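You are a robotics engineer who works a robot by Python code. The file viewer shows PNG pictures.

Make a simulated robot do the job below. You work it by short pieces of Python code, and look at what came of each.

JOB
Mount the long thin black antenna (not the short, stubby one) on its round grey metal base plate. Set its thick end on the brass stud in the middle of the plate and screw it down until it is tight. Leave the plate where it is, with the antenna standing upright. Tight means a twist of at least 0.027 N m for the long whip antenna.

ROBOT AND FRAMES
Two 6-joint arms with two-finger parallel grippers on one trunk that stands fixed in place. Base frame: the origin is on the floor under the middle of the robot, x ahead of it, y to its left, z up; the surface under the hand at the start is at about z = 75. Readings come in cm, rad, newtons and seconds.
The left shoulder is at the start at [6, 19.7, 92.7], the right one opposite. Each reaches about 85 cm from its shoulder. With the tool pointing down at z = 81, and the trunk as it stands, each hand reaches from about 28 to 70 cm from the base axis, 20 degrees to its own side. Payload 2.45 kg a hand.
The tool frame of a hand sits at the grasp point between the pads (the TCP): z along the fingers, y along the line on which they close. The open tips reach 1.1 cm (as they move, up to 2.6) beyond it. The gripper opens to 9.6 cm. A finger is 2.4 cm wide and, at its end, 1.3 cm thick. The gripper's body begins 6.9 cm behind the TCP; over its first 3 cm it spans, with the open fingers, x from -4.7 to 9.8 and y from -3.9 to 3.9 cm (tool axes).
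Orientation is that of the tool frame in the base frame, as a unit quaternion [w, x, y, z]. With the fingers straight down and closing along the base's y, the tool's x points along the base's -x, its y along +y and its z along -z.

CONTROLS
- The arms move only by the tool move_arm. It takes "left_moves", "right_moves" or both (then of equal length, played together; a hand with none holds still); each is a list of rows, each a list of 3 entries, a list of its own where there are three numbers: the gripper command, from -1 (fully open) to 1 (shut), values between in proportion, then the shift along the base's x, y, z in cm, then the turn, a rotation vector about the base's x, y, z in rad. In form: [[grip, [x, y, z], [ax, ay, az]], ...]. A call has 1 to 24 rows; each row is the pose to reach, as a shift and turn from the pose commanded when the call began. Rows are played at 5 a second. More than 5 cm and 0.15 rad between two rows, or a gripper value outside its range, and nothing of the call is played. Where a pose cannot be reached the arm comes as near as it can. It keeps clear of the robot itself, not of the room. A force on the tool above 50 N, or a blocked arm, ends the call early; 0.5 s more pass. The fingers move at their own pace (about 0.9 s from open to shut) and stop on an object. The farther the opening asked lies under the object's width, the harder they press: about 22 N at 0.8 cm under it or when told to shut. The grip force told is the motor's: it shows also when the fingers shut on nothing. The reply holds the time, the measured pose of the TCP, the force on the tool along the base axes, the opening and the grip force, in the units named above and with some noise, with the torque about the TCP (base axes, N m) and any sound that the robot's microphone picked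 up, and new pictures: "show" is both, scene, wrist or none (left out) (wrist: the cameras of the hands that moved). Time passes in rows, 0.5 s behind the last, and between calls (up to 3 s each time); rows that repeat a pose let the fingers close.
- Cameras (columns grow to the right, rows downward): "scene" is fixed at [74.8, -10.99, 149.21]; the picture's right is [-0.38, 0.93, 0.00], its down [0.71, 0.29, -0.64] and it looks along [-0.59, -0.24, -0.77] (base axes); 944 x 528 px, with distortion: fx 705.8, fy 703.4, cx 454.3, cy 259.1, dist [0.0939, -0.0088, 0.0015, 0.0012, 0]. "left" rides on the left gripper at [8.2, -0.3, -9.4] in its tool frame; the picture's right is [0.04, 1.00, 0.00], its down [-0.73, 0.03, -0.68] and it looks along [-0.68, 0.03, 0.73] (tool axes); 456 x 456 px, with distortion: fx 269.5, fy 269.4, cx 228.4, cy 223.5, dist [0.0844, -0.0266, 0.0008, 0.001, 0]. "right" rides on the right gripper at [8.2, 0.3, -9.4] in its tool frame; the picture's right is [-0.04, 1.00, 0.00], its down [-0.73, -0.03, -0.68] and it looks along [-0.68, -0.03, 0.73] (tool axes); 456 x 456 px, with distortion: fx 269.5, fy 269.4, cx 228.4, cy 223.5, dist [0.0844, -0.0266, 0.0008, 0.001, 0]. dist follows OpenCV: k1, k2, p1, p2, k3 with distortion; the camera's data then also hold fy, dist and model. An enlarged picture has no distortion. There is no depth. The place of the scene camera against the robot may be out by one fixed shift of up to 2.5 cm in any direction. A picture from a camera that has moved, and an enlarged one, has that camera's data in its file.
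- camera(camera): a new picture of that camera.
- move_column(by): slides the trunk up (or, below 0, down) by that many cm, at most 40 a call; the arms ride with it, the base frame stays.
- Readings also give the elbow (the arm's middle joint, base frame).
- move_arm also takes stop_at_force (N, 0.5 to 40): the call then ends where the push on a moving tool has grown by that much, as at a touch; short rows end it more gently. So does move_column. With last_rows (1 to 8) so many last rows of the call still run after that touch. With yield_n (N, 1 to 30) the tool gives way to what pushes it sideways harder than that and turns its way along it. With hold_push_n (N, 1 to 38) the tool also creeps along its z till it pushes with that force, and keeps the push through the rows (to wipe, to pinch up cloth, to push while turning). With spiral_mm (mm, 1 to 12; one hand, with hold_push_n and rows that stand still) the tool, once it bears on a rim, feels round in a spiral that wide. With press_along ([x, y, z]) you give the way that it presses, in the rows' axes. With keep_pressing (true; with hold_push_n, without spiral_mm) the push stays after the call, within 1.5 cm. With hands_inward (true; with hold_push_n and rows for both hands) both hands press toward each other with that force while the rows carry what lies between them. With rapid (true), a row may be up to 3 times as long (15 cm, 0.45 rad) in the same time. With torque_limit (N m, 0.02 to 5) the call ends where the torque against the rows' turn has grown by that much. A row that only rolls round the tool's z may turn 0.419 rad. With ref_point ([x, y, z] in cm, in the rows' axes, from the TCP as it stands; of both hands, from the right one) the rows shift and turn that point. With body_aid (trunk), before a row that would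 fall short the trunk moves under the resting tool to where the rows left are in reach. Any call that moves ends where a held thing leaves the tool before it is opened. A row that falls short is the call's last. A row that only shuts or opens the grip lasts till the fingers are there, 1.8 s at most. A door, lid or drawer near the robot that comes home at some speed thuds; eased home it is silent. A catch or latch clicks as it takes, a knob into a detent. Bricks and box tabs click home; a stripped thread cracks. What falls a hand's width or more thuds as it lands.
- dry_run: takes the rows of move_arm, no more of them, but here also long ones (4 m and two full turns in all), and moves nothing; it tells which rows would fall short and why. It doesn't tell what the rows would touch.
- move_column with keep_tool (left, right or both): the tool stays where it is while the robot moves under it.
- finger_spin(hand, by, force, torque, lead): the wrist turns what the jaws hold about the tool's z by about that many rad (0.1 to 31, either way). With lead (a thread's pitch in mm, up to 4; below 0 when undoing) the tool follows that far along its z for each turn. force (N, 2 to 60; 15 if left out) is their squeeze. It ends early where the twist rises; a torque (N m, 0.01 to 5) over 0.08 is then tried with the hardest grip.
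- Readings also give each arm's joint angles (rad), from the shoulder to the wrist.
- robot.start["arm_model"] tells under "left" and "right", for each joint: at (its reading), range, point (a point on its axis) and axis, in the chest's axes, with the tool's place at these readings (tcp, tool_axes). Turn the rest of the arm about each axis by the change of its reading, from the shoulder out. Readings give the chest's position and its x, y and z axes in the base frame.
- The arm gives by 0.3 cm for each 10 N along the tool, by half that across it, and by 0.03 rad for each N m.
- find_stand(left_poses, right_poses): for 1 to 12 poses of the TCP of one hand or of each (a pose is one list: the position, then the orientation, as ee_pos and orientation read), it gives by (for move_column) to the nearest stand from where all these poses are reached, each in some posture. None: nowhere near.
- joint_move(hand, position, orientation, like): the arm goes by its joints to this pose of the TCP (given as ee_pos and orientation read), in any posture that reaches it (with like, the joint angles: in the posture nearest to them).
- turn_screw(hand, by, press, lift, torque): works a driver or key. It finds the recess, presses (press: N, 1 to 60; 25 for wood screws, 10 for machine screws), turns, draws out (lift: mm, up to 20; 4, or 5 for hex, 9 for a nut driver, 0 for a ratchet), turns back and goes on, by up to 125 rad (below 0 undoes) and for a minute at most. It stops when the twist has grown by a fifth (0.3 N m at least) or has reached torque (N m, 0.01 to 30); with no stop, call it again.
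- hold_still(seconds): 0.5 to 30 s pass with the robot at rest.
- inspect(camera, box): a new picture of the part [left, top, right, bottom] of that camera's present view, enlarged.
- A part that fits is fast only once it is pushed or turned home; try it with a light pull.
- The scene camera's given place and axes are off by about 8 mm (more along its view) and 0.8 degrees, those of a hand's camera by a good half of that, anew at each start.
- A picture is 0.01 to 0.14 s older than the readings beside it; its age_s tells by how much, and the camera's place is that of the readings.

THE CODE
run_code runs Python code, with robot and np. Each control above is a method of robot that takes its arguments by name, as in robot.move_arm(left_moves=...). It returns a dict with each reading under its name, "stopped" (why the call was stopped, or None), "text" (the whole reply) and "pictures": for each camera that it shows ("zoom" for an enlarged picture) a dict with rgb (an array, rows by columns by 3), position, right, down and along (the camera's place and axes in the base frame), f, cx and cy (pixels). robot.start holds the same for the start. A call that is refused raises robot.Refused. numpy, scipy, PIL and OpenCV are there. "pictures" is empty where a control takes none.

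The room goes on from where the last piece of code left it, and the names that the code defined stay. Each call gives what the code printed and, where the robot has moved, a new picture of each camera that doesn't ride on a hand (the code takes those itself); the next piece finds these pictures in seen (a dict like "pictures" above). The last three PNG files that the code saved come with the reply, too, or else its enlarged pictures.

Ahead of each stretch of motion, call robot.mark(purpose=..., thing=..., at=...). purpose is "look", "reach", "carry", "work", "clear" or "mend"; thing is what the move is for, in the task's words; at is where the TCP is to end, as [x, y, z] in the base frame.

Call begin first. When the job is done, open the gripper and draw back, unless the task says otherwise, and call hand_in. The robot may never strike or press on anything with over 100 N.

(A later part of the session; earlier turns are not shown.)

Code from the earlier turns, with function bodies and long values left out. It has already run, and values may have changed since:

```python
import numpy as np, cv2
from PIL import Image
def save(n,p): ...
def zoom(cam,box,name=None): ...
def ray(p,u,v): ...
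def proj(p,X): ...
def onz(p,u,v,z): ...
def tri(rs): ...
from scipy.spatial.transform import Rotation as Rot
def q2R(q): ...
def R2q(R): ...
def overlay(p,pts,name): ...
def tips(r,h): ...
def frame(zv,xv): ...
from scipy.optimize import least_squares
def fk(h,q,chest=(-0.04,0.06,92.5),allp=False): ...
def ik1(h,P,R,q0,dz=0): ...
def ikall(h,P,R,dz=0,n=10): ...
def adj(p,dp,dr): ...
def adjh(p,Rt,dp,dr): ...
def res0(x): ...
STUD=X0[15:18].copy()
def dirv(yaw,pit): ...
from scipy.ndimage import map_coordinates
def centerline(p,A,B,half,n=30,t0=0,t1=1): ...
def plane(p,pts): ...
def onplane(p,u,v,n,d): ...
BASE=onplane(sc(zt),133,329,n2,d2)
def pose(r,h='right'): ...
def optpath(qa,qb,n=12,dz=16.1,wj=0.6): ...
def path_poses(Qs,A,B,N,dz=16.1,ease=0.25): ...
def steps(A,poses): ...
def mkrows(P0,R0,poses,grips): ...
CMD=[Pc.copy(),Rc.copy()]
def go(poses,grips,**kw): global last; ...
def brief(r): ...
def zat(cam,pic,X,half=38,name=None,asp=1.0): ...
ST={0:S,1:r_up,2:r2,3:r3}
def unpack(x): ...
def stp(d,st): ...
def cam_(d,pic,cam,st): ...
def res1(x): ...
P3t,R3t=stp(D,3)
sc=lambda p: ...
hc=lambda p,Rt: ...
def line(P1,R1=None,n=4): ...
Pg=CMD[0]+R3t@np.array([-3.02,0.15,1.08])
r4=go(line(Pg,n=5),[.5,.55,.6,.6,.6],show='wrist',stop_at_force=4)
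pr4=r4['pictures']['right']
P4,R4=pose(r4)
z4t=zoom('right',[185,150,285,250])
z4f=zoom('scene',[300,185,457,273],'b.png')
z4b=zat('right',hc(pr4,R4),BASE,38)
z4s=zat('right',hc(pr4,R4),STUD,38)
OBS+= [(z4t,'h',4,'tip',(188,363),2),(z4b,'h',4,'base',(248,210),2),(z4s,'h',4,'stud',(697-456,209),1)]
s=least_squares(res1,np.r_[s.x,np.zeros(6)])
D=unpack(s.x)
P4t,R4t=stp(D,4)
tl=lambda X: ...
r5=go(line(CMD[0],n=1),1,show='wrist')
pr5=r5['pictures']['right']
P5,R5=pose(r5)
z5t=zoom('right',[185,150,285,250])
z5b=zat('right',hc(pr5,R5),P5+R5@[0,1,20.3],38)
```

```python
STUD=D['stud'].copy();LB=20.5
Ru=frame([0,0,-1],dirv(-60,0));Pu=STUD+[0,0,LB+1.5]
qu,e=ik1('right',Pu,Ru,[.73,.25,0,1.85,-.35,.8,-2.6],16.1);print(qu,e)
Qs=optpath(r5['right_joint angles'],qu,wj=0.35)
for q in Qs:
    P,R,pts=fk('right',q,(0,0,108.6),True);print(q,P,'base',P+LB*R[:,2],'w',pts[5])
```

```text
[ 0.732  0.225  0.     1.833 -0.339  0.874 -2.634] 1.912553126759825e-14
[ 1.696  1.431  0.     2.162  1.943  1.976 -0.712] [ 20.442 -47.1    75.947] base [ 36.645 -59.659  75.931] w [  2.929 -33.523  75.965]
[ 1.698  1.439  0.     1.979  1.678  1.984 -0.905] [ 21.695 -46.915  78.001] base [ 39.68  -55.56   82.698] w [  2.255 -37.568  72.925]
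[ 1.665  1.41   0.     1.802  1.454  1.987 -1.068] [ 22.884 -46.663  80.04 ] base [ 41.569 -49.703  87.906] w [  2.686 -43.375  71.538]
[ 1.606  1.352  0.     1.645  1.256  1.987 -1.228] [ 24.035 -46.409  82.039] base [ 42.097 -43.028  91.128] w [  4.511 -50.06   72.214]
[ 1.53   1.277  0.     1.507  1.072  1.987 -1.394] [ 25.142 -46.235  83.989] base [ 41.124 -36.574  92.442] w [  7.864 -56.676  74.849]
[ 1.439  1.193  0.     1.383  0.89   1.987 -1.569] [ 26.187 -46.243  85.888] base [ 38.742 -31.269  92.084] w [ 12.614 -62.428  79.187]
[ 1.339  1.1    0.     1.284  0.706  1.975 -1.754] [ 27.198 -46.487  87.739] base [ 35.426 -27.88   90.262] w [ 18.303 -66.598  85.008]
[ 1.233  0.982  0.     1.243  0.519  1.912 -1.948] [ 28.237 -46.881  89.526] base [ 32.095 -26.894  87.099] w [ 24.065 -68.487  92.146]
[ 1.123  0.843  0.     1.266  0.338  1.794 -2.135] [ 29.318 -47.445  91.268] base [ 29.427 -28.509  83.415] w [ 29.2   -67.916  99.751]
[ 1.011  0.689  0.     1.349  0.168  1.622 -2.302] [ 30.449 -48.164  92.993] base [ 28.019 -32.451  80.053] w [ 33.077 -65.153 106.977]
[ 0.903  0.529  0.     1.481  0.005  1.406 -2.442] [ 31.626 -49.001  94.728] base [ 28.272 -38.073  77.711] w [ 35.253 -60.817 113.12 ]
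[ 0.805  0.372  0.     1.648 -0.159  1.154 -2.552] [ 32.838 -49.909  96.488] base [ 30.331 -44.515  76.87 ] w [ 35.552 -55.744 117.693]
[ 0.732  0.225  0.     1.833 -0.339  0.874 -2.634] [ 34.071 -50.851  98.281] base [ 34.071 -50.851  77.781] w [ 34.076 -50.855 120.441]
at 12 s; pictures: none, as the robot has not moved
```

```python
B0=CMD[0]+LB*CMD[1][:,2];B1=Pu+LB*Ru[:,2]
def carry(s_,yawmid):
    pit=90*s_; yaw=-38+(yawmid+38)*(1-(1-s_)**2.5)
    Rr=frame(dirv(yaw,pit),dirv(yaw,pit-90))
    Rr=Rr@Rot.from_rotvec([0,0,np.radians(yawmid+60)*s_**1.5]).as_matrix()
    Bp=B0+(B1-B0)*np.array([s_**1.3,s_**1.3,s_])+np.array([0,0,1])*3.5*np.sin(np.pi*s_**0.7)
    return Bp-LB*Rr[:,2],Rr
for ym in (-20,-10,0,10):
    q=np.array(r5['right_joint angles']);L=[]
    ps=[carry(t,ym) for t in np.linspace(0,1,13)[1:]]
    for P,R in ps:
        q,e=ik1('right',P,R,q,16.1);L.append([*q,e])
    L=np.array(L);print(ym,'q4',L[:,3].max(),'q6',L[:,5].max(),L[:,5].min(),'err',L[:,7].max(),L[-1],steps(CMD,ps).sum(0))
```

```text
-20 q4 2.5656299999999996 q6 1.8089602850707684 0.28759643429073517 err 6.425387791857259 [0.942 0.175 0.    1.906 0.094 0.737 3.002 6.425] [32.961  1.73 ]
-10 q4 2.5009564349609454 q6 1.7610582863017414 0.4317876279122653 err 6.425387791472148 [0.942 0.175 0.    1.906 0.094 0.737 3.002 6.425] [34.281  1.831]
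0 q4 2.380028490363382 q6 1.7183621390298451 0.5518630157720598 err 6.425387791601549 [0.942 0.175 0.    1.906 0.094 0.737 3.002 6.425] [35.942  1.955]
10 q4 2.2926951837786542 q6 1.680620314519566 0.6704610021690356 err 6.42538779287579 [0.942 0.175 0.    1.906 0.094 0.737 3.002 6.425] [37.894  2.097]
at 12 s; pictures: none, as the robot has not moved
```

```python
B1=STUD+[0,0,3.0]
def carry(s_,yawmid=-4,roll=-190):
    pit=90*s_; yaw=-38+(yawmid+38)*(1-(1-s_)**2.5)
    Rr=frame(dirv(yaw,pit),dirv(yaw,pit-90))
    u=np.clip((s_-0.06)/0.94,0,1); u=(u*u/0.3 if u<0.15 else u-0.075)/0.925
    Rr=Rr@Rot.from_rotvec([0,0,np.radians(roll)*u]).as_matrix()
    Bp=B0+(B1-B0)*np.array([s_**1.3,s_**1.3,s_])+np.array([0,0,1])*3.0*np.sin(np.pi*s_**0.7)
    return Bp-LB*Rr[:,2],Rr
ss=np.r_[0.015,0.04,0.075,0.115,np.linspace(0.115,1,25)[1:]]
cps=[carry(t) for t in ss];q=np.array(r5['right_joint angles'])
for P,R in cps[::2]:
    q,e=ik1('right',P,R,q,16.1);print(q,round(e,2),P,P+LB*R[:,2])
print(steps(CMD,cps).T)
d=robot.dry_run(right_moves=mkrows(*CMD,cps[:4]+cps[5::2],1));print(d['text'])
if d['text'].startswith('every'):
    robot.mark(purpose='carry',thing='long thin black antenna',at=[float(v) for v in STUD+[0,0,LB]])
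    r6=go(cps[:4],1,show='wrist');pr6=r6['pictures']['right'];P6,R6=pose(r6)
    z6t=zoom('right',[185,150,285,250]);z6b=zat('right',hc(pr6,R6),P6+R6@[0,1,20.3],38)
    Image.fromarray(np.hstack([pr6['rgb'],z6t['rgb'],z6b['rgb']])).save('a.png')
```

```text
[ 1.714  1.392  0.     2.188  1.931  1.935 -0.699] 0.0 [ 20.167 -47.328  76.486] [ 36.59  -59.587  76.003]
[ 1.78   1.196  0.     2.302  1.883  1.758 -0.638] 0.0 [ 19.244 -48.538  79.618] [ 36.512 -59.32   77.208]
[ 1.817  0.95   0.     2.387  1.846  1.549 -0.615] 0.0 [ 18.556 -49.967  83.11 ] [ 36.379 -58.863  78.265]
[ 1.814  0.727  0.     2.421  1.805  1.365 -0.701] 0.0 [ 18.397 -51.166  86.113] [ 36.23  -58.35   78.999]
[ 1.782  0.53   0.     2.423  1.745  1.193 -0.8  ] 0.0 [ 18.682 -52.145  88.813] [ 36.065 -57.783  79.524]
[ 1.724  0.362  0.     2.402  1.659  1.033 -0.883] 0.0 [ 19.359 -52.874  91.218] [ 35.888 -57.173  79.879]
[ 1.644  0.227  0.     2.367  1.542  0.883 -0.946] 0.0 [ 20.373 -53.34   93.329] [ 35.699 -56.525  80.092]
[ 1.543  0.123  0.     2.322  1.38   0.743 -0.976] 0.0 [ 21.671 -53.552  95.143] [ 35.501 -55.844  80.186]
[ 1.423  0.052  0.     2.27   1.15   0.621 -0.945] 0.0 [ 23.205 -53.528  96.661] [ 35.294 -55.133  80.183]
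[ 1.288  0.012  0.     2.21   0.828  0.539 -0.827] 0.0 [ 24.929 -53.3    97.881] [ 35.08  -54.395  80.104]
[ 1.146  0.005  0.     2.142  0.441  0.525 -0.65 ] 0.0 [ 26.804 -52.907  98.806] [ 34.858 -53.633  79.968]
[ 1.007  0.028  0.     2.064  0.097  0.587 -0.519] 0.0 [ 28.793 -52.388  99.438] [ 34.629 -52.847  79.792]
[ 0.879  0.08   0.     1.974 -0.14   0.703 -0.501] 0.0 [ 30.859 -51.784  99.784] [ 34.394 -52.04   79.592]
[ 0.769  0.156  0.     1.871 -0.283  0.843 -0.583] 0.0 [ 32.97  -51.129  99.85 ] [ 34.153 -51.212  79.384]
[[1.122 1.53  1.952 2.062 1.774 1.668 1.572 1.484 1.405 1.334 1.271 1.218
  1.173 1.136 1.108 1.087 1.073 1.065 1.062 1.063 1.066 1.072 1.079 1.087
  1.095 1.102 1.109 1.116]
 [0.032 0.053 0.073 0.093 0.11  0.14  0.166 0.168 0.168 0.168 0.168 0.167
  0.167 0.166 0.165 0.164 0.163 0.162 0.161 0.16  0.159 0.158 0.156 0.155
  0.154 0.153 0.153 0.152]]
every row is in reach
time_s: 13.4
right_ee_pos: [18.82, -49.22, 81.69]
right_orientation: [0.171, 0.75, -0.177, 0.614]
right_wrist_force: [-0.3, 0.1, -0.6]
right_ft_torque: [0.01, 0.02, 0.0]
right_grip_width: 1.28
right_grip_force: 21.7
right_joint angles: [1.812, 1.047, 0.0, 2.367, 1.855, 1.637, -0.607]
right_elbow: [-1.31, -52.58, 111.63]
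right joints allow a turn about the tool's z of: [3.491, -2.269]
chest position: [0.08, -0.05, 108.63] | stopped: None
at 13 s; pictures: scene, a.png
```

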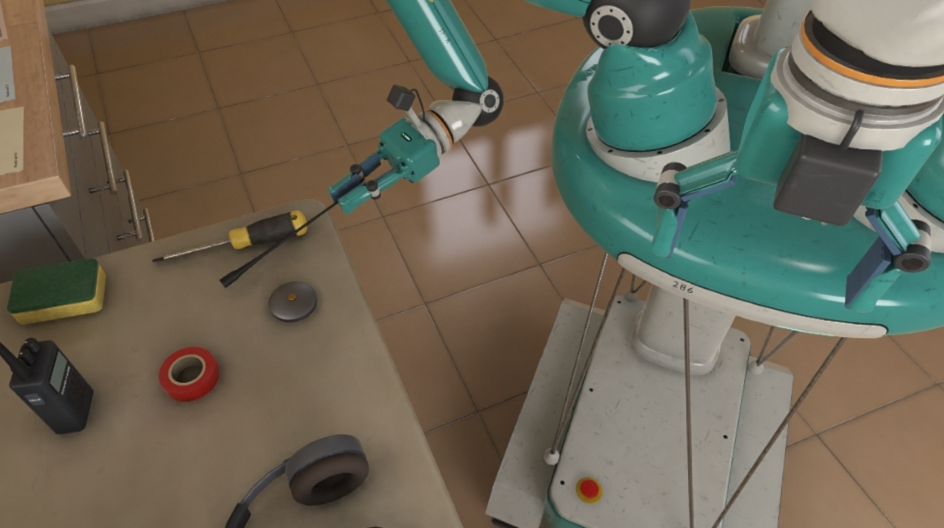

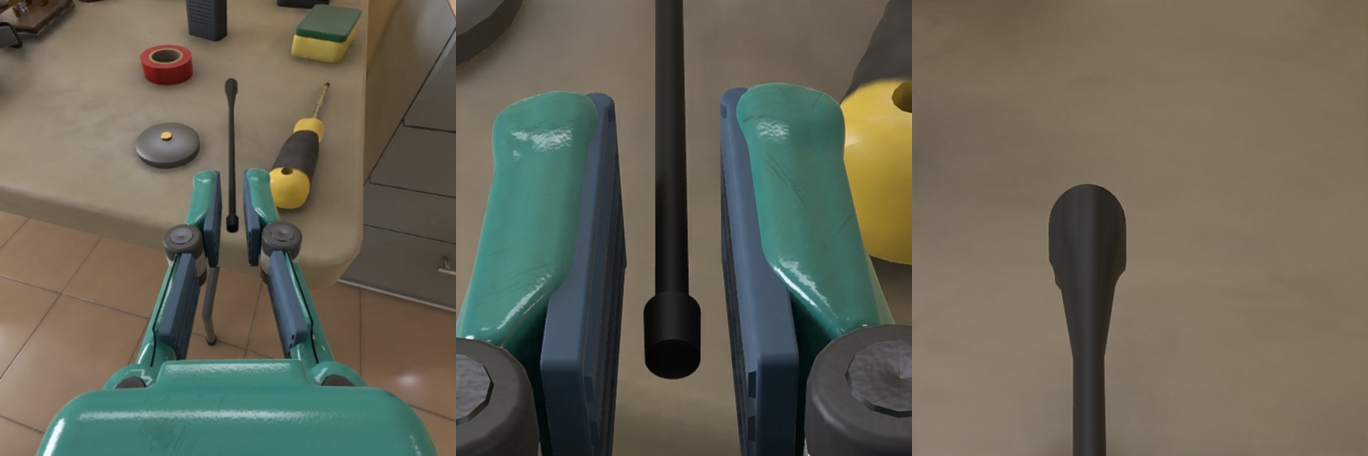

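```python
for roll in range(-175,-130,5):
    ss=np.linspace(0.115,1,400);ps=[carry(t,roll=roll) for t in ss]
    cum=np.r_[0,np.cumsum(steps(ps[0],ps[1:])[:,1])]
    cps=[carry(t,roll=roll) for t in np.interp(np.linspace(0,cum[-1],25)[1:],cum,ss)]
    rows=mkrows(*CMD,cps,1);m=np.linalg.norm(np.diff(np.array([[0,0,0]]+[r_[2] for r_ in rows]),axis=0),axis=1).max()
    if m<0.149:break
print(roll,m)
d=robot.dry_run(right_moves=rows);print(d['text'])
if d['text'].startswith('every') and m<.149:
    r7=go(cps,1,show='wrist');pr7=r7['pictures']['right'];P7,R7=pose(r7)
    z7t=zoom('right',[185,150,285,250]);z7b=zat('right',hc(pr7,R7),P7+R7@[0,0,21.5],38)
    Image.fromarray(np.hstack([pr7['rgb'],z7t['rgb'],z7b['rgb']])).save('a.png')
    z7f=zoom('scene',[215,245,372,333],'b.png')
    print(P7-CMD[0],R7[:,2])
```

```text
-140 0.14342373565091834
every row is in reach
time_s: 18.7
right_ee_pos: [34.05, -50.72, 100.0]
right_orientation: [0.0, 0.373, 0.928, 0.001]
right_wrist_force: [-0.5, 0.4, -0.3]
right_ft_torque: [0.0, 0.02, 0.0]
right_grip_width: 1.28
right_grip_force: 21.8
right_joint angles: [0.721, 0.188, 0.0, 1.813, -0.326, 0.929, 0.213]
right_elbow: [13.24, -36.68, 136.48]
right joints allow a turn about the tool's z of: [2.793, -3.142]
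chest position: [0.07, -0.05, 108.63] | stopped: None
[0.019 0.071 0.219] [ 0.001  0.002 -1.   ]
at 19 s; pictures: scene, a.png, b.png
```

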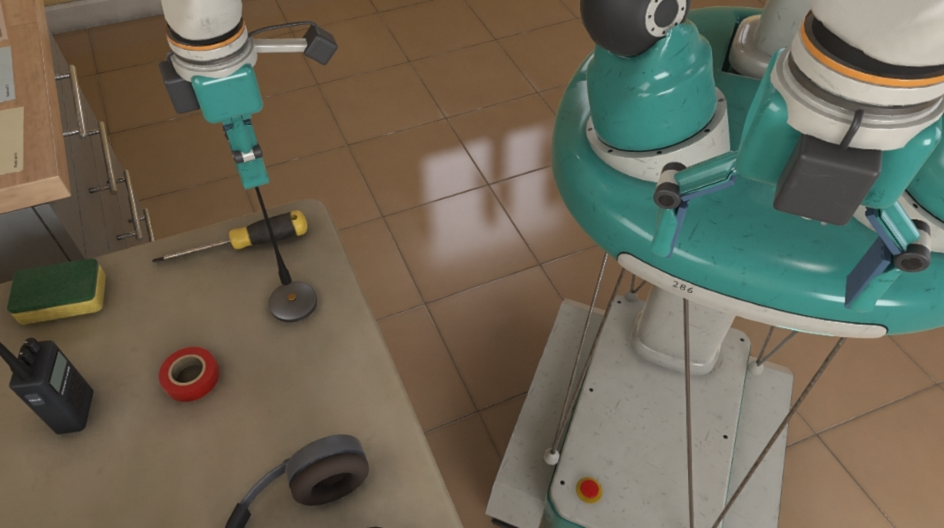

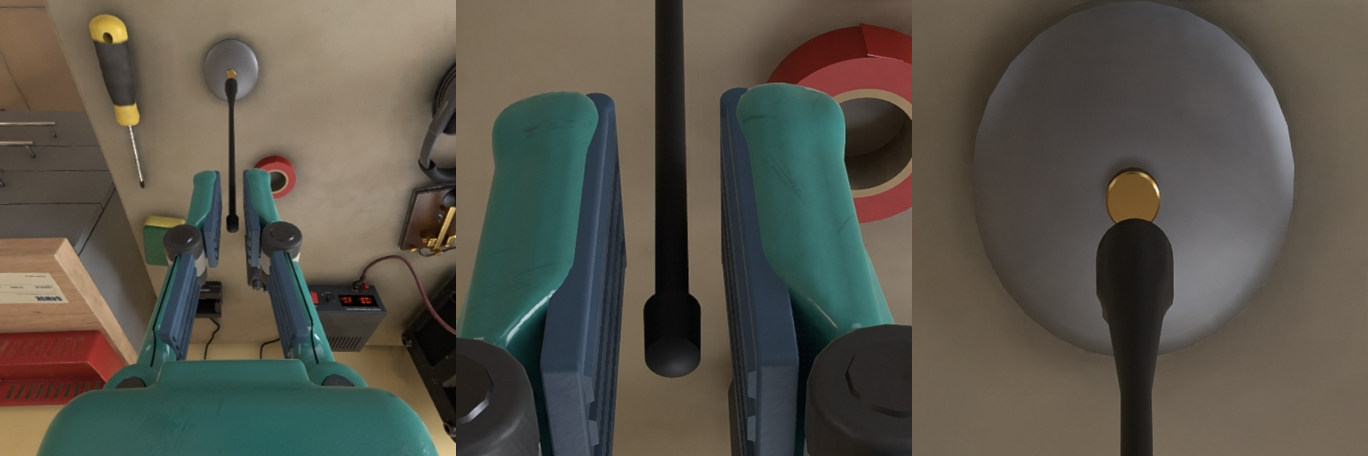

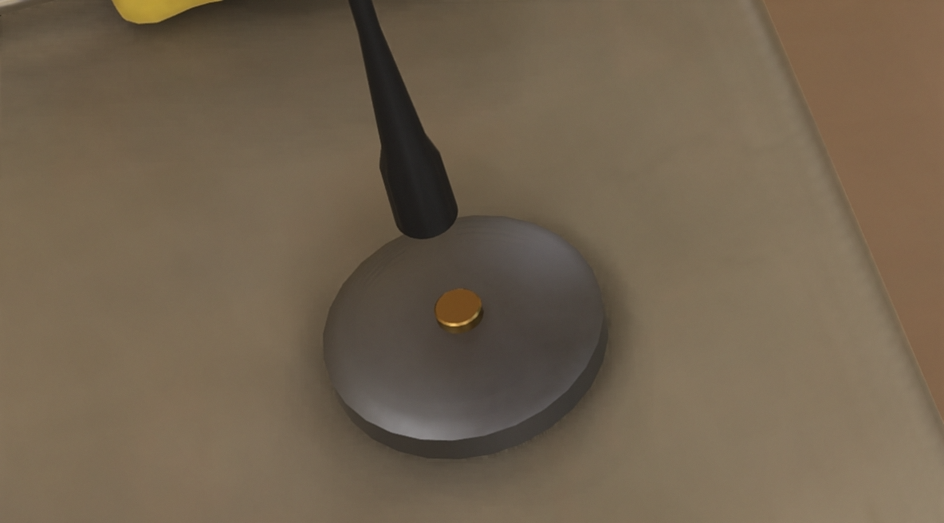

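```python
def fitcirc(p,uv,z,r,arc,sign,sr=5,fixr=False,draw=None):
    # horizontal circle at height z; arc in degrees about the direction to the camera; sign +1: brighter outside
    g=cv2.GaussianBlur(np.asarray(p['rgb']).astype(float)[:,:,0],(0,0),0.7);C=onz(p,*uv,z)
    d=p['position']-C;an=np.arctan2(d[1],d[0])+np.radians(np.linspace(*arc,41))
    U=np.c_[np.cos(an),np.sin(an),0*an]
    for it in range(3):
        a_=np.array([proj(p,C+r*u) for u in U]);b_=np.array([proj(p,C+1.05*r*u) for u in U]);n=(b_-a_);n/=np.linalg.norm(n,axis=1)[:,None]
        ss=np.arange(-sr,sr+.01,.2);E=[]
        for c,m in zip(a_,n):
            pr=map_coordinates(g,[c[1]+ss*m[1],c[0]+ss*m[0]],order=3,mode='nearest',prefilter=False);E.append(c+m*ss[np.argmax(sign*np.gradient(pr))])
        W=np.array([onz(p,*e,z) for e in E])
        s_=least_squares(lambda x:np.linalg.norm(W[:,:2]-x[:2],axis=1)-(r if fixr else x[2]),[C[0],C[1],r],loss='soft_l1',f_scale=.01)
        C=np.r_[s_.x[:2],z];r=r if fixr else s_.x[2];sr=3
    if draw is not None:
        for e in E: draw[int(round(e[1])),int(round(e[0]))]=(0,255,0)
    return C,r,np.std(s_.fun)
def brass(p):
    im=np.asarray(p['rgb']).astype(float);m=(im[:,:,0]-im[:,:,2]>70)&(im[:,:,1]-im[:,:,2]>30)
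    n,l,st,c=cv2.connectedComponentsWithStats(m.astype(np.uint8));u=proj(p,STUD)
    k=1+np.argmin([np.linalg.norm(c[i]-u)+(1e3 if st[i,4]<200 else 0) for i in range(1,n)]);return c[k],st[k]
S7=sc(z7f);H7=hc(z7b,R7);i1=np.array(z7f['rgb']).copy();i2=np.array(z7b['rgb']).copy()
print(brass(S7),proj(S7,STUD),brass(H7),proj(H7,STUD))
cS=fitcirc(S7,(426,212),79.5,.72,(-80,80),1,draw=i1);cH=fitcirc(H7,(222,260),79.5,.72,(-80,80),1,draw=i2);print(cS,cH)
X,e=tri([ray(S7,*proj(S7,cS[0])),ray(H7,*proj(H7,cH[0]))]);print(X,e,X-STUD,R7.T@(X-P7))
print('in hand by hand cam',[R7.T@(onz(H7,*proj(H7,cH[0]),P7[2]-l)-P7) for l in(20.3,20.5)])
Image.fromarray(np.hstack([i1[130:350,340:560],i2[130:350,110:330]])).resize((1320,660),Image.NEAREST).save('a.png')
```

```text
(array([456.996, 307.843]), array([ 436,  290,   44,   37, 1240], dtype=int32)) [458.939 306.083] (array([223.542, 202.467]), array([ 198,  174,   49,   47, 1265], dtype=int32)) [223.531 194.419]
(array([ 34.048, -50.904,  79.5  ]), np.float64(0.6524939481302423), np.float64(0.002069553605627672)) (array([ 34.135, -50.966,  79.5  ]), np.float64(0.6580851942167433), np.float64(0.0018380473720805567))
[ 34.099 -50.91   79.564] [np.float64(0.04527942568647263), np.float64(0.04527942568647963)] [ 0.068 -0.119  3.283] [-0.182 -0.141 20.435]
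in hand by hand cam [array([-0.187, -0.156, 20.3  ]), array([-0.245, -0.157, 20.5  ])]
at 19 s; pictures: a.png
```

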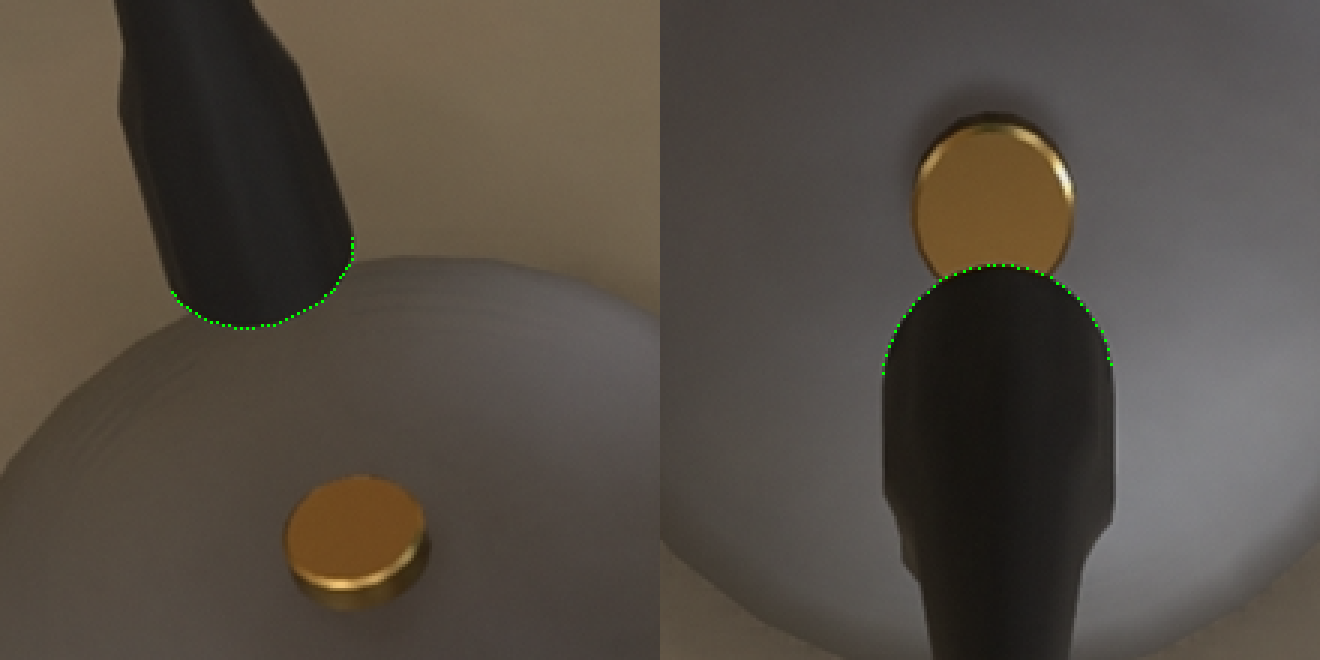

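```python
Xs,e=tri([ray(S7,458.3,306.3),ray(H7,221,199.7)]);print('stud',Xs,e,'rel',X-Xs); X7=X.copy();Xs7=Xs.copy()
def rollpath(dP,ang,n):
    P0,R0=CMD
    return [(P0+np.array(dP)*t,R0@Rot.from_rotvec([0,0,ang*t]).as_matrix()) for t in np.linspace(0,1,n+1)[1:]]
ps=rollpath([0,0,-2.75],-2.9,8)
print(robot.dry_run(right_moves=mkrows(*CMD,ps,1))['text'])
try:
    r8=go(ps,1,show='wrist')
except robot.Refused as e:
    print('refused',e); r8=go(rollpath([0,0,-2.75],-2.9,20),1,show='wrist')
pr8=r8['pictures']['right'];P8,R8=pose(r8)
z8b=zat('right',hc(pr8,R8),P8+R8@[0,0,21.5],38)
Image.fromarray(np.hstack([pr8['rgb'],z8b['rgb']])).save('a.png')
z8f=zoom('scene',[215,245,372,333],'b.png');print(P8-CMD[0],R8[:,2])
```

```text
stud [ 34.042 -50.851  76.258] [np.float64(0.041650156833363136), np.float64(0.041650156833347225)] rel [ 0.057 -0.058  3.306]
every row is in reach
refused row 1 steps farther than a row can; nothing moved
time_s: 23.3
right_ee_pos: [33.99, -50.77, 97.26]
right_orientation: [-0.001, 0.875, -0.485, -0.001]
right_wrist_force: [0.2, 0.4, 0.0]
right_ft_torque: [0.01, 0.0, -0.01]
right_grip_width: 1.28
right_grip_force: 21.6
right_joint angles: [0.742, 0.234, 0.0, 1.847, -0.339, 0.852, -2.676]
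right_elbow: [14.1, -37.55, 135.74]
right joints allow a turn about the tool's z of: [5.585, -0.349]
chest position: [0.09, -0.04, 108.63] | stopped: None
[-0.041  0.021  0.229] [-0.001  0.003 -1.   ]
at 23 s; pictures: scene, a.png, b.png
```

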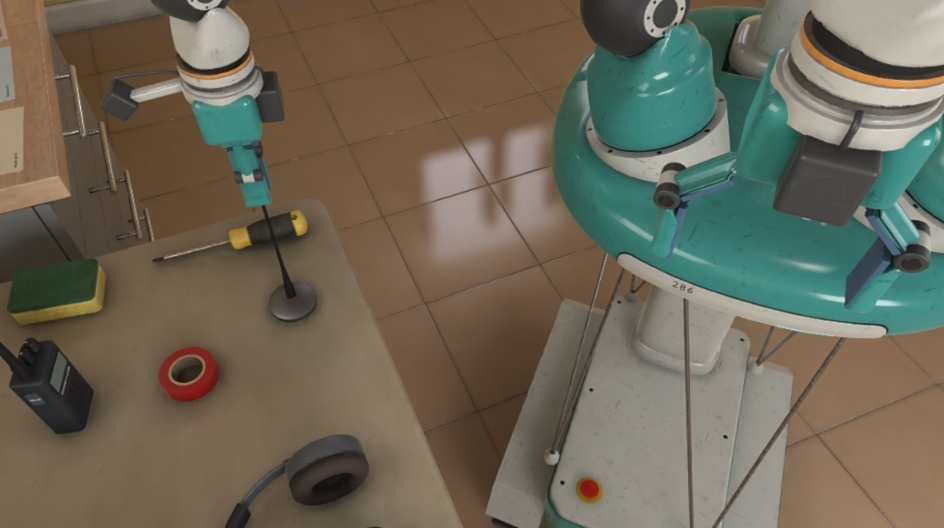

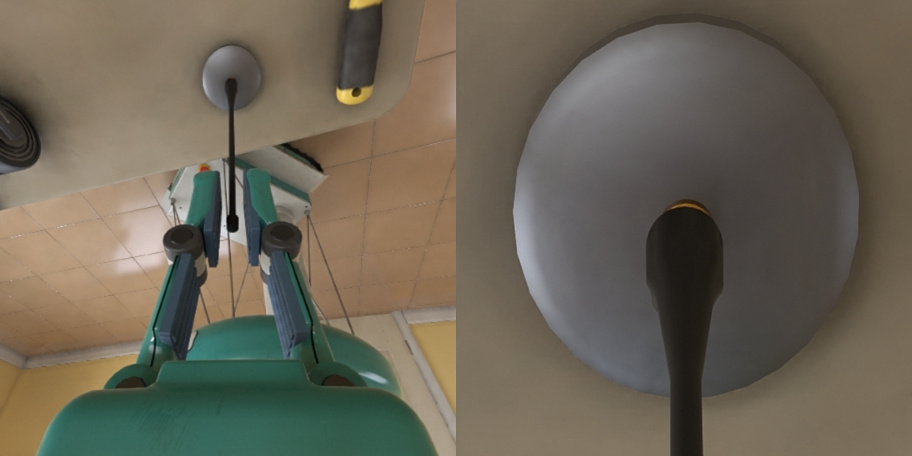

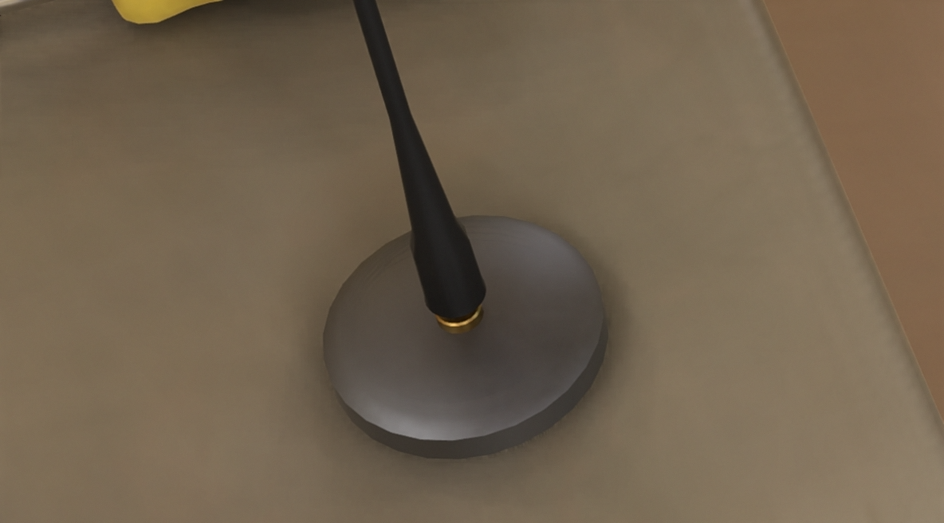

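```python
def measure(zh,zs,r,name='a.png',zb=None):
    P,R=pose(r);Hh=hc(zh,R);Ss=sc(zs);i1=np.array(zs['rgb']).copy();i2=np.array(zh['rgb']).copy()
    Bp=P+R@[-.22,-.15,20.44];zb=Bp[2]
    cH=fitcirc(Hh,proj(Hh,Bp),zb,.655,(-85,85),1,sr=7,fixr=True,draw=i2)
    cS=fitcirc(Ss,proj(Ss,np.r_[Xs7[:2],zb]),zb,.655,(-85,85),1,sr=6,fixr=True,draw=i1)
    # plate: far rim (top edge) and near rim (bottom edge)
    pS=fitcirc(Ss,proj(Ss,np.r_[Xs7[:2],ZR]),ZR,3.0,(120,240),1,sr=7,draw=i1);pH=fitcirc(Hh,proj(Hh,np.r_[Xs7[:2],ZR]),ZR,3.0,(-75,75),-1,sr=7,draw=i2)
    Image.fromarray(np.hstack([i1[67:523,240:696],i2])).resize((1368,684),Image.LANCZOS).save(name)
    return cH,cS,pH,pS,Hh,Ss
def platerim(p,z,C0,draw=None,sr=12):
    im=cv2.GaussianBlur(np.asarray(p['rgb']).astype(float),(0,0),0.8);g=im[:,:,2]-0.6*im[:,:,0];C=np.r_[C0[:2],z];r=3.0
    an=np.radians(np.arange(0,360,4));U=np.c_[np.cos(an),np.sin(an),0*an]
    for it in range(3):
        a_=np.array([proj(p,C+r*u) for u in U]);n=a_-proj(p,C);n/=np.linalg.norm(n,axis=1)[:,None];ss=np.arange(-sr,sr+.01,.25)
        E=[c+m*ss[np.argmin(np.gradient(map_coordinates(g,[c[1]+ss*m[1],c[0]+ss*m[0]],order=3,mode='nearest',prefilter=False)))] for c,m in zip(a_,n)]
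        W=np.array([onz(p,*e,z) for e in E]);s_=least_squares(lambda x:np.linalg.norm(W[:,:2]-x[:2],axis=1)-x[2],[C[0],C[1],r],loss='cauchy',f_scale=.02)
        C=np.r_[s_.x[:2],z];r=s_.x[2];sr=4
    if draw is not None:
        for e in E:
            if 0<=e[1]<draw.shape[0]-1 and 0<=e[0]<draw.shape[1]-1: draw[int(round(e[1])),int(round(e[0]))]=(255,255,0)
    return C,r,np.median(np.abs(s_.fun))
for z in (75.5,75.7): print(z,platerim(S7,z,Xs7),platerim(H7,z,Xs7))
print(onz(S7,458.3,306.3,76.26),onz(H7,221,199.7,76.26))
ZR=75.6
def measure(zh,zs,r,name='a.png'):
    P,R=pose(r);Hh=hc(zh,R);Ss=sc(zs);i1=np.array(zs['rgb']).copy();i2=np.array(zh['rgb']).copy()
    Bp=P+R@[-.22,-.15,20.44];zb=Bp[2]
    cH=fitcirc(Hh,proj(Hh,Bp),zb,.655,(-85,85),1,sr=7,fixr=True,draw=i2)
    cS=fitcirc(Ss,proj(Ss,np.r_[Xs7[:2],zb]),zb,.655,(-85,85),1,sr=6,fixr=True,draw=i1)
    pS=platerim(Ss,ZR,Xs7,i1);pH=platerim(Hh,ZR,Xs7,i2)
    Image.fromarray(np.hstack([i1[67:523,240:696],i2])).resize((1368,684),Image.LANCZOS).save(name)
    oS,dS=ray(Ss,*proj(Ss,cS[0]));oH,dH=ray(Hh,*proj(Hh,cH[0]))
    X,e=tri([(oS-pS[0],dS),(oH-pH[0],dH)])
    print('plate',pS,pH,'\nbase',cS,cH,'\nrel to plate rim centre',X,e,'in hand',R.T@(cH[0]-P));return X
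X8=measure(z8b,z8f,r8);X7r=measure(z7b,z7f,r7,'b.png')
```

```text
75.5 (array([ 34.016, -50.838,  75.5  ]), np.float64(2.9905220890524906), np.float64(0.013601405030422287)) (array([ 34.083, -50.902,  75.5  ]), np.float64(3.0106039651086176), np.float64(0.01062604705465553))
75.7 (array([ 34.128, -50.731,  75.7  ]), np.float64(2.9830875216825405), np.float64(0.012899265865934817)) (array([ 34.047, -50.867,  75.7  ]), np.float64(2.9928900453343403), np.float64(0.010452226978875379))
[ 34.031 -50.809  76.26 ] [ 34.061 -50.889  76.26 ]
plate (array([ 34.068, -50.787,  75.6  ]), np.float64(2.9899416574741977), np.float64(0.012915317728725562)) (array([ 34.034, -50.684,  75.6  ]), np.float64(3.0130308672669837), np.float64(0.006843200903163815)) 
base (array([ 34.153, -50.703,  76.821]), 0.655, np.float64(0.0412602129317065)) (array([ 34.033, -50.622,  76.821]), 0.655, np.float64(0.0027042056228386117)) 
rel to plate rim centre [0.018 0.062 1.156] [np.float64(0.03109221551651955), np.float64(0.031092215516523806)] in hand [-0.047 -0.099 20.439]
plate (array([ 34.073, -50.784,  75.6  ]), np.float64(2.986604449613798), np.float64(0.012985069661925586)) (array([ 34.064, -50.884,  75.6  ]), np.float64(3.0015622989427913), np.float64(0.010820932629570956)) 
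base (array([ 34.081, -50.873,  79.56 ]), 0.655, np.float64(0.0024154443267758777)) (array([ 34.121, -50.952,  79.56 ]), 0.655, np.float64(0.0018330979803700253)) 
rel to plate rim centre [ 0.043 -0.055  4.015] [np.float64(0.001056011496112252), np.float64(0.0010560114961096021)] in hand [-0.227 -0.156 20.44 ]
at 23 s; pictures: a.png, b.png
```

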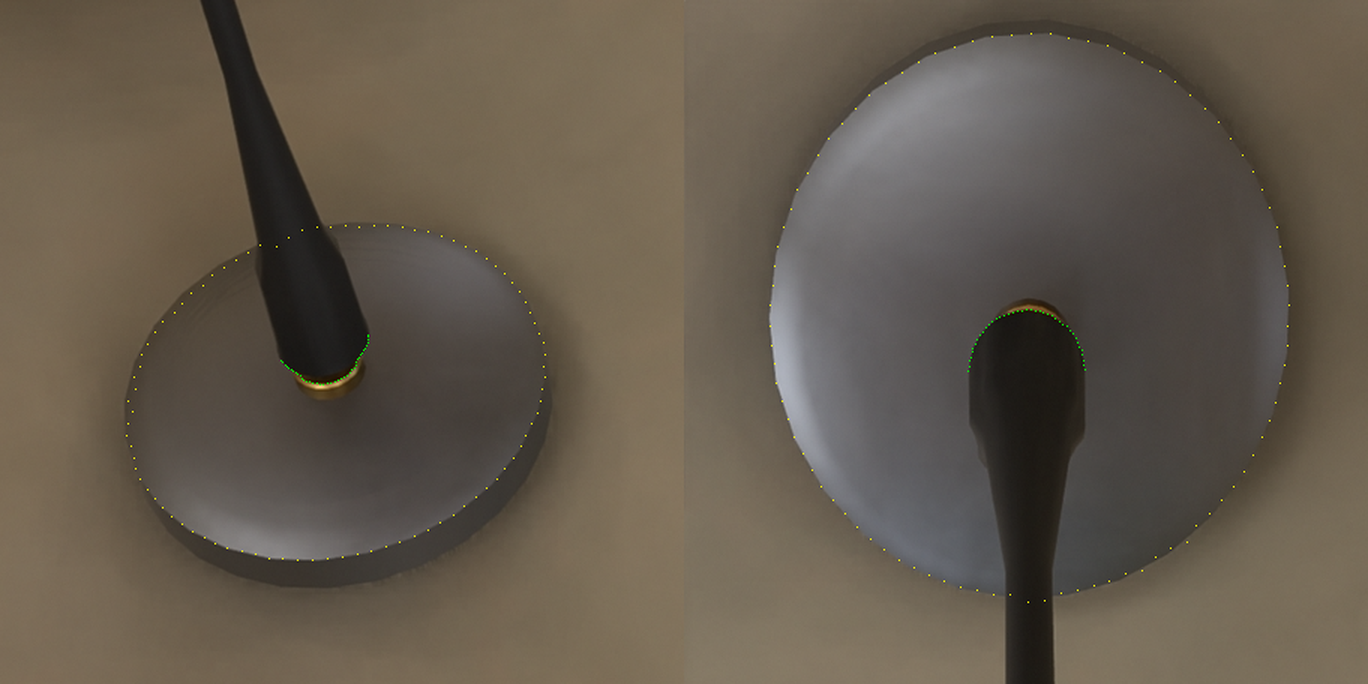

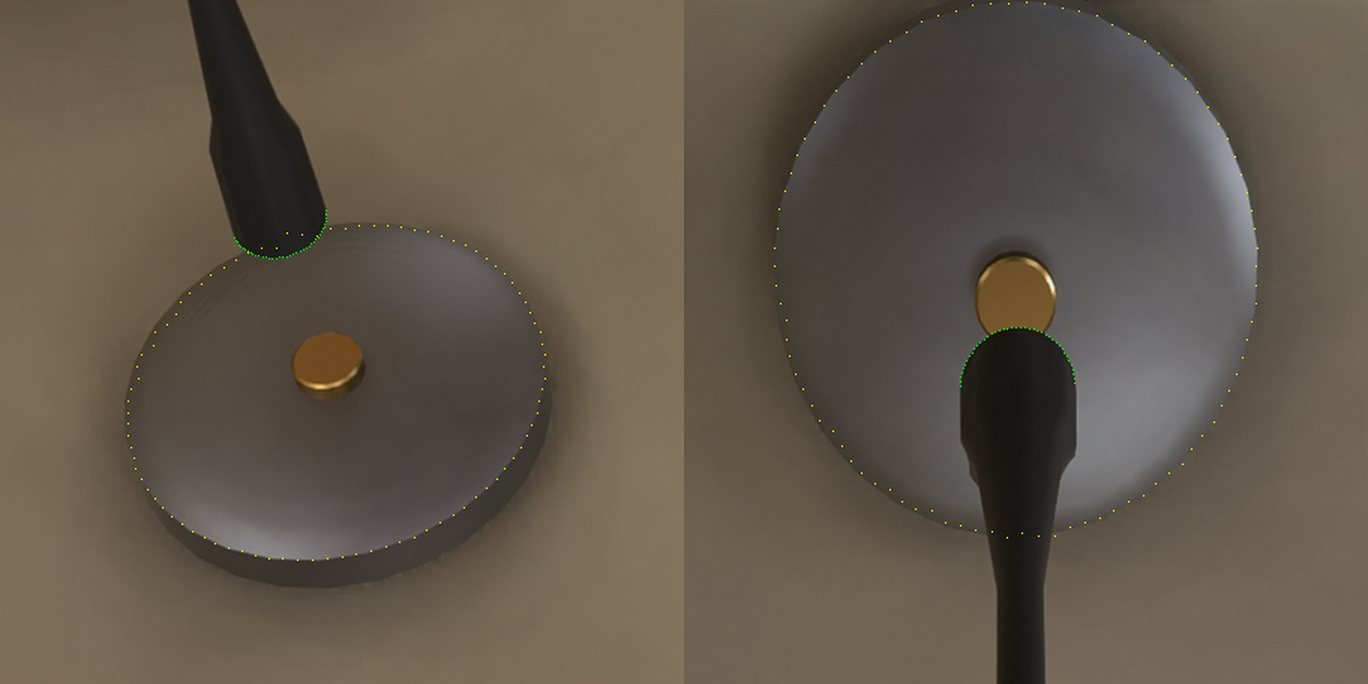

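```python
def camdir(p,u,v): return np.array([(u-p['cx'])/p['f'],(v-p['cy'])/p['f']])
print(camdir(z5b,175,179),camdir(z6b,175,184),camdir(z7b,222,218),camdir(z8b,228,206))
robot.mark(purpose='carry',thing='long thin black antenna onto the brass stud',at=[34.0,-50.8,96.6])
def rel(rows,**kw):
    global last
    last=robot.move_arm(right_moves=[[float(g),[float(x) for x in p],[float(x) for x in a_]] for g,p,a_ in rows],**kw);brief(last);return last
rows=[[1,[0,-0.04,-z],[0,0,0]] for z in np.r_[0.2,0.35,np.arange(0.45,1.15,0.07)]]
r9=rel(rows,stop_at_force=2.5,show='wrist')
def look(r,name='a.png'):
    P,R=pose(r);zh=zoom('right',[193,42,269,118]);zs=zoom('scene',[215,245,372,333])
    Image.fromarray(np.hstack([np.array(zs['rgb'])[67:523,240:696],zh['rgb']])).resize((1368,684),Image.LANCZOS).save(name)
    return zh,zs
z9b,z9f=look(r9);measure(z9b,z9f,r9,'b.png')
```

```text
[ 0.01  -0.529] [ 0.01  -0.529] [ 0.009 -0.53 ] [ 0.009 -0.53 ]
time_s: 24.5
right_ee_pos: [34.11, -50.91, 96.93]
right_orientation: [-0.001, 0.874, -0.485, -0.001]
right_wrist_force: [-0.5, 0.1, 0.1]
right_ft_torque: [-0.02, 0.08, 0.01]
right_grip_width: 1.28
right_grip_force: 21.6
right_joint angles: [0.744, 0.243, 0.0, 1.845, -0.34, 0.845, -2.672]
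right_elbow: [14.6, -37.9, 135.66]
right joints allow a turn about the tool's z of: [5.585, -0.349]
chest position: [0.09, -0.04, 108.63]
stopped in row 4 (right hand): the force on the tool changed by as much as was asked; the commanded pose now lies on the row's line, as far along as the tool got | stopped: stopped in row 4 (right hand): the force on the tool changed by as much as was asked; the commanded pose now lies on the row's line, as far along as the tool got
plate (array([ 34.049, -50.799,  75.6  ]), np.float64(2.9907735076238446), np.float64(0.015225590838481073)) (array([ 34.04, -50.73,  75.6 ]), np.float64(3.0152206021586756), np.float64(0.006728586354554977)) 
base (array([ 34.06 , -50.807,  76.491]), 0.655, np.float64(0.006114411942251038)) (array([ 34.044, -50.738,  76.491]), 0.655, np.float64(0.001607994628397729)) 
rel to plate rim centre [ 0.007 -0.005  0.886] [np.float64(0.003545959777617396), np.float64(0.003545959777619235)] in hand [-0.126 -0.019 20.44 ]
at 25 s; pictures: scene, a.png, b.png
```

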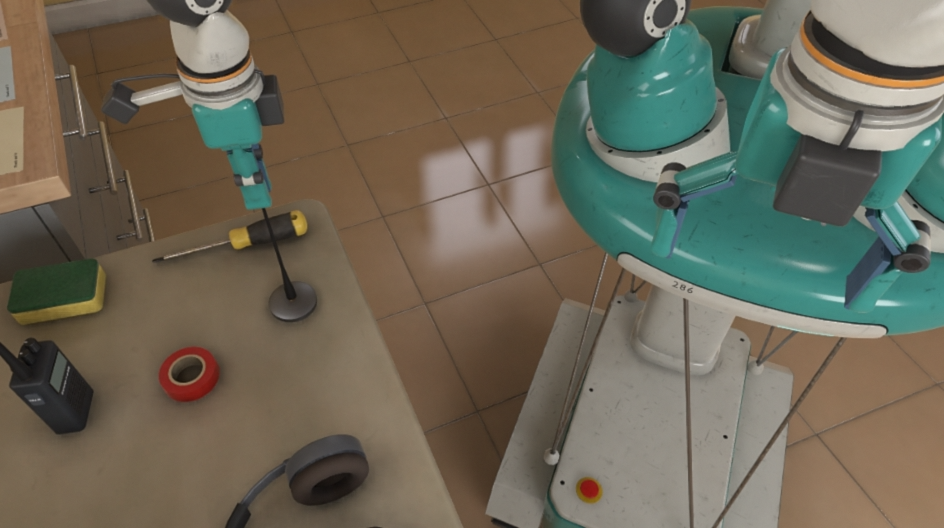

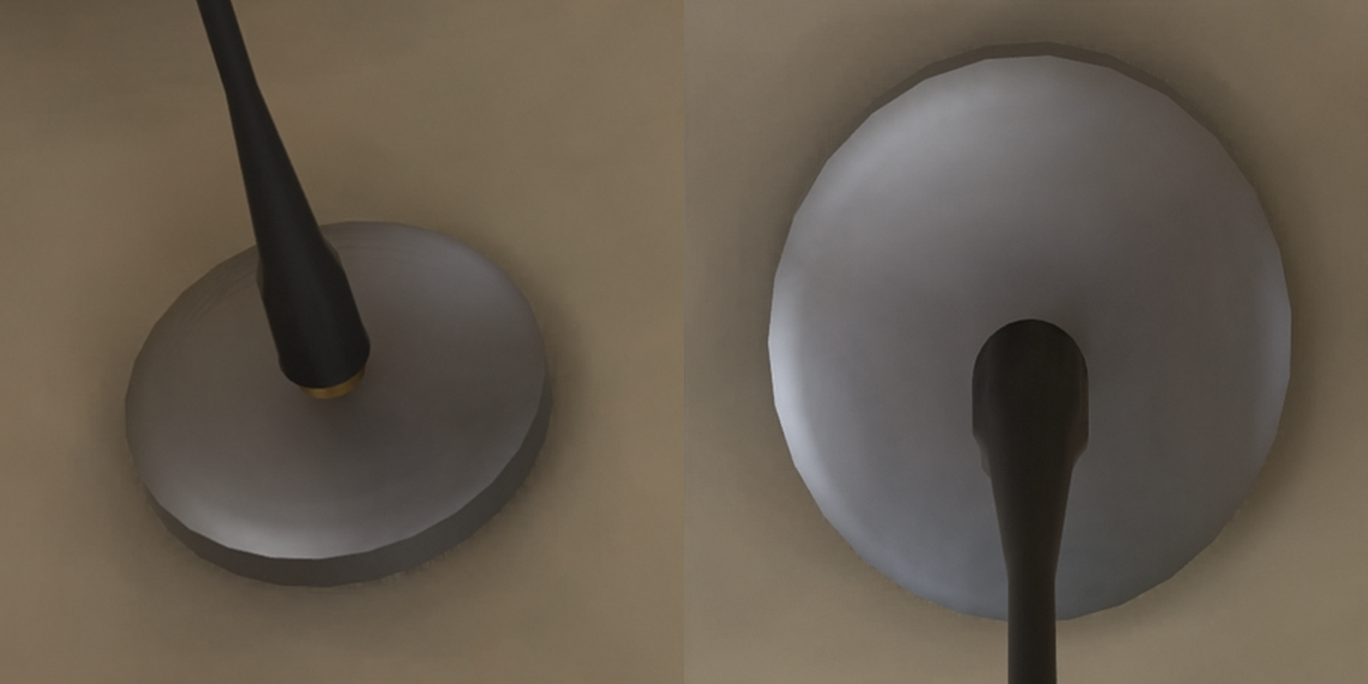

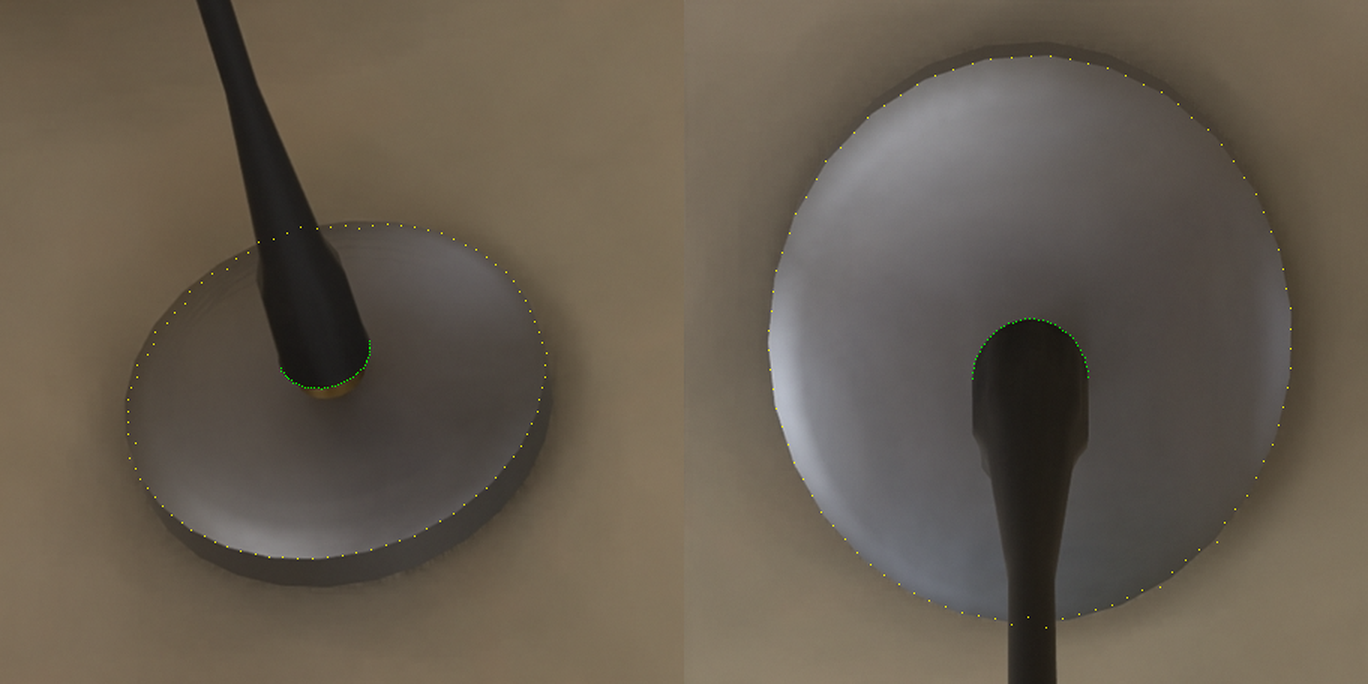

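```python
robot.mark(purpose='work',thing='long thin black antenna: screw it down on the stud',at=[34.1,-50.85,96.6])
rows=[[1,[0,0,0],[0,0,-0.3*k]] for k in range(1,19)]
r10=rel(rows,hold_push_n=3,torque_limit=0.04)
z10b,z10f=look(r10);measure(z10b,z10f,r10,'b.png')
```

```text
time_s: 28.6
right_ee_pos: [33.99, -50.9, 96.86]
right_orientation: [-0.001, 0.998, -0.066, -0.001]
right_wrist_force: [0.3, 0.1, 0.3]
right_ft_torque: [0.09, -0.04, -0.01]
right_grip_width: 1.28
right_grip_force: 21.9
right_joint angles: [0.744, 0.241, 0.0, 1.85, -0.346, 0.84, 2.733]
right_elbow: [14.58, -37.83, 135.75]
right joints allow a turn about the tool's z of: [0.175, -5.76]
chest position: [0.09, -0.04, 108.63] | stopped: None
plate (array([ 34.108, -50.897,  75.6  ]), np.float64(2.989837352190568), np.float64(0.010381728332661044)) (array([ 33.934, -50.838,  75.6  ]), np.float64(3.0033930173168386), np.float64(0.009881699396812493)) 
base (array([ 34.11 , -50.908,  76.421]), 0.655, np.float64(0.004418154148813099)) (array([ 33.807, -50.81 ,  76.421]), 0.655, np.float64(0.028742284013752204)) 
rel to plate rim centre [-0.069  0.001  0.805] [np.float64(0.06201543258568169), np.float64(0.06201543258568221)] in hand [-0.149 -0.027 20.44 ]
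at 29 s; pictures: scene, a.png, b.png
```

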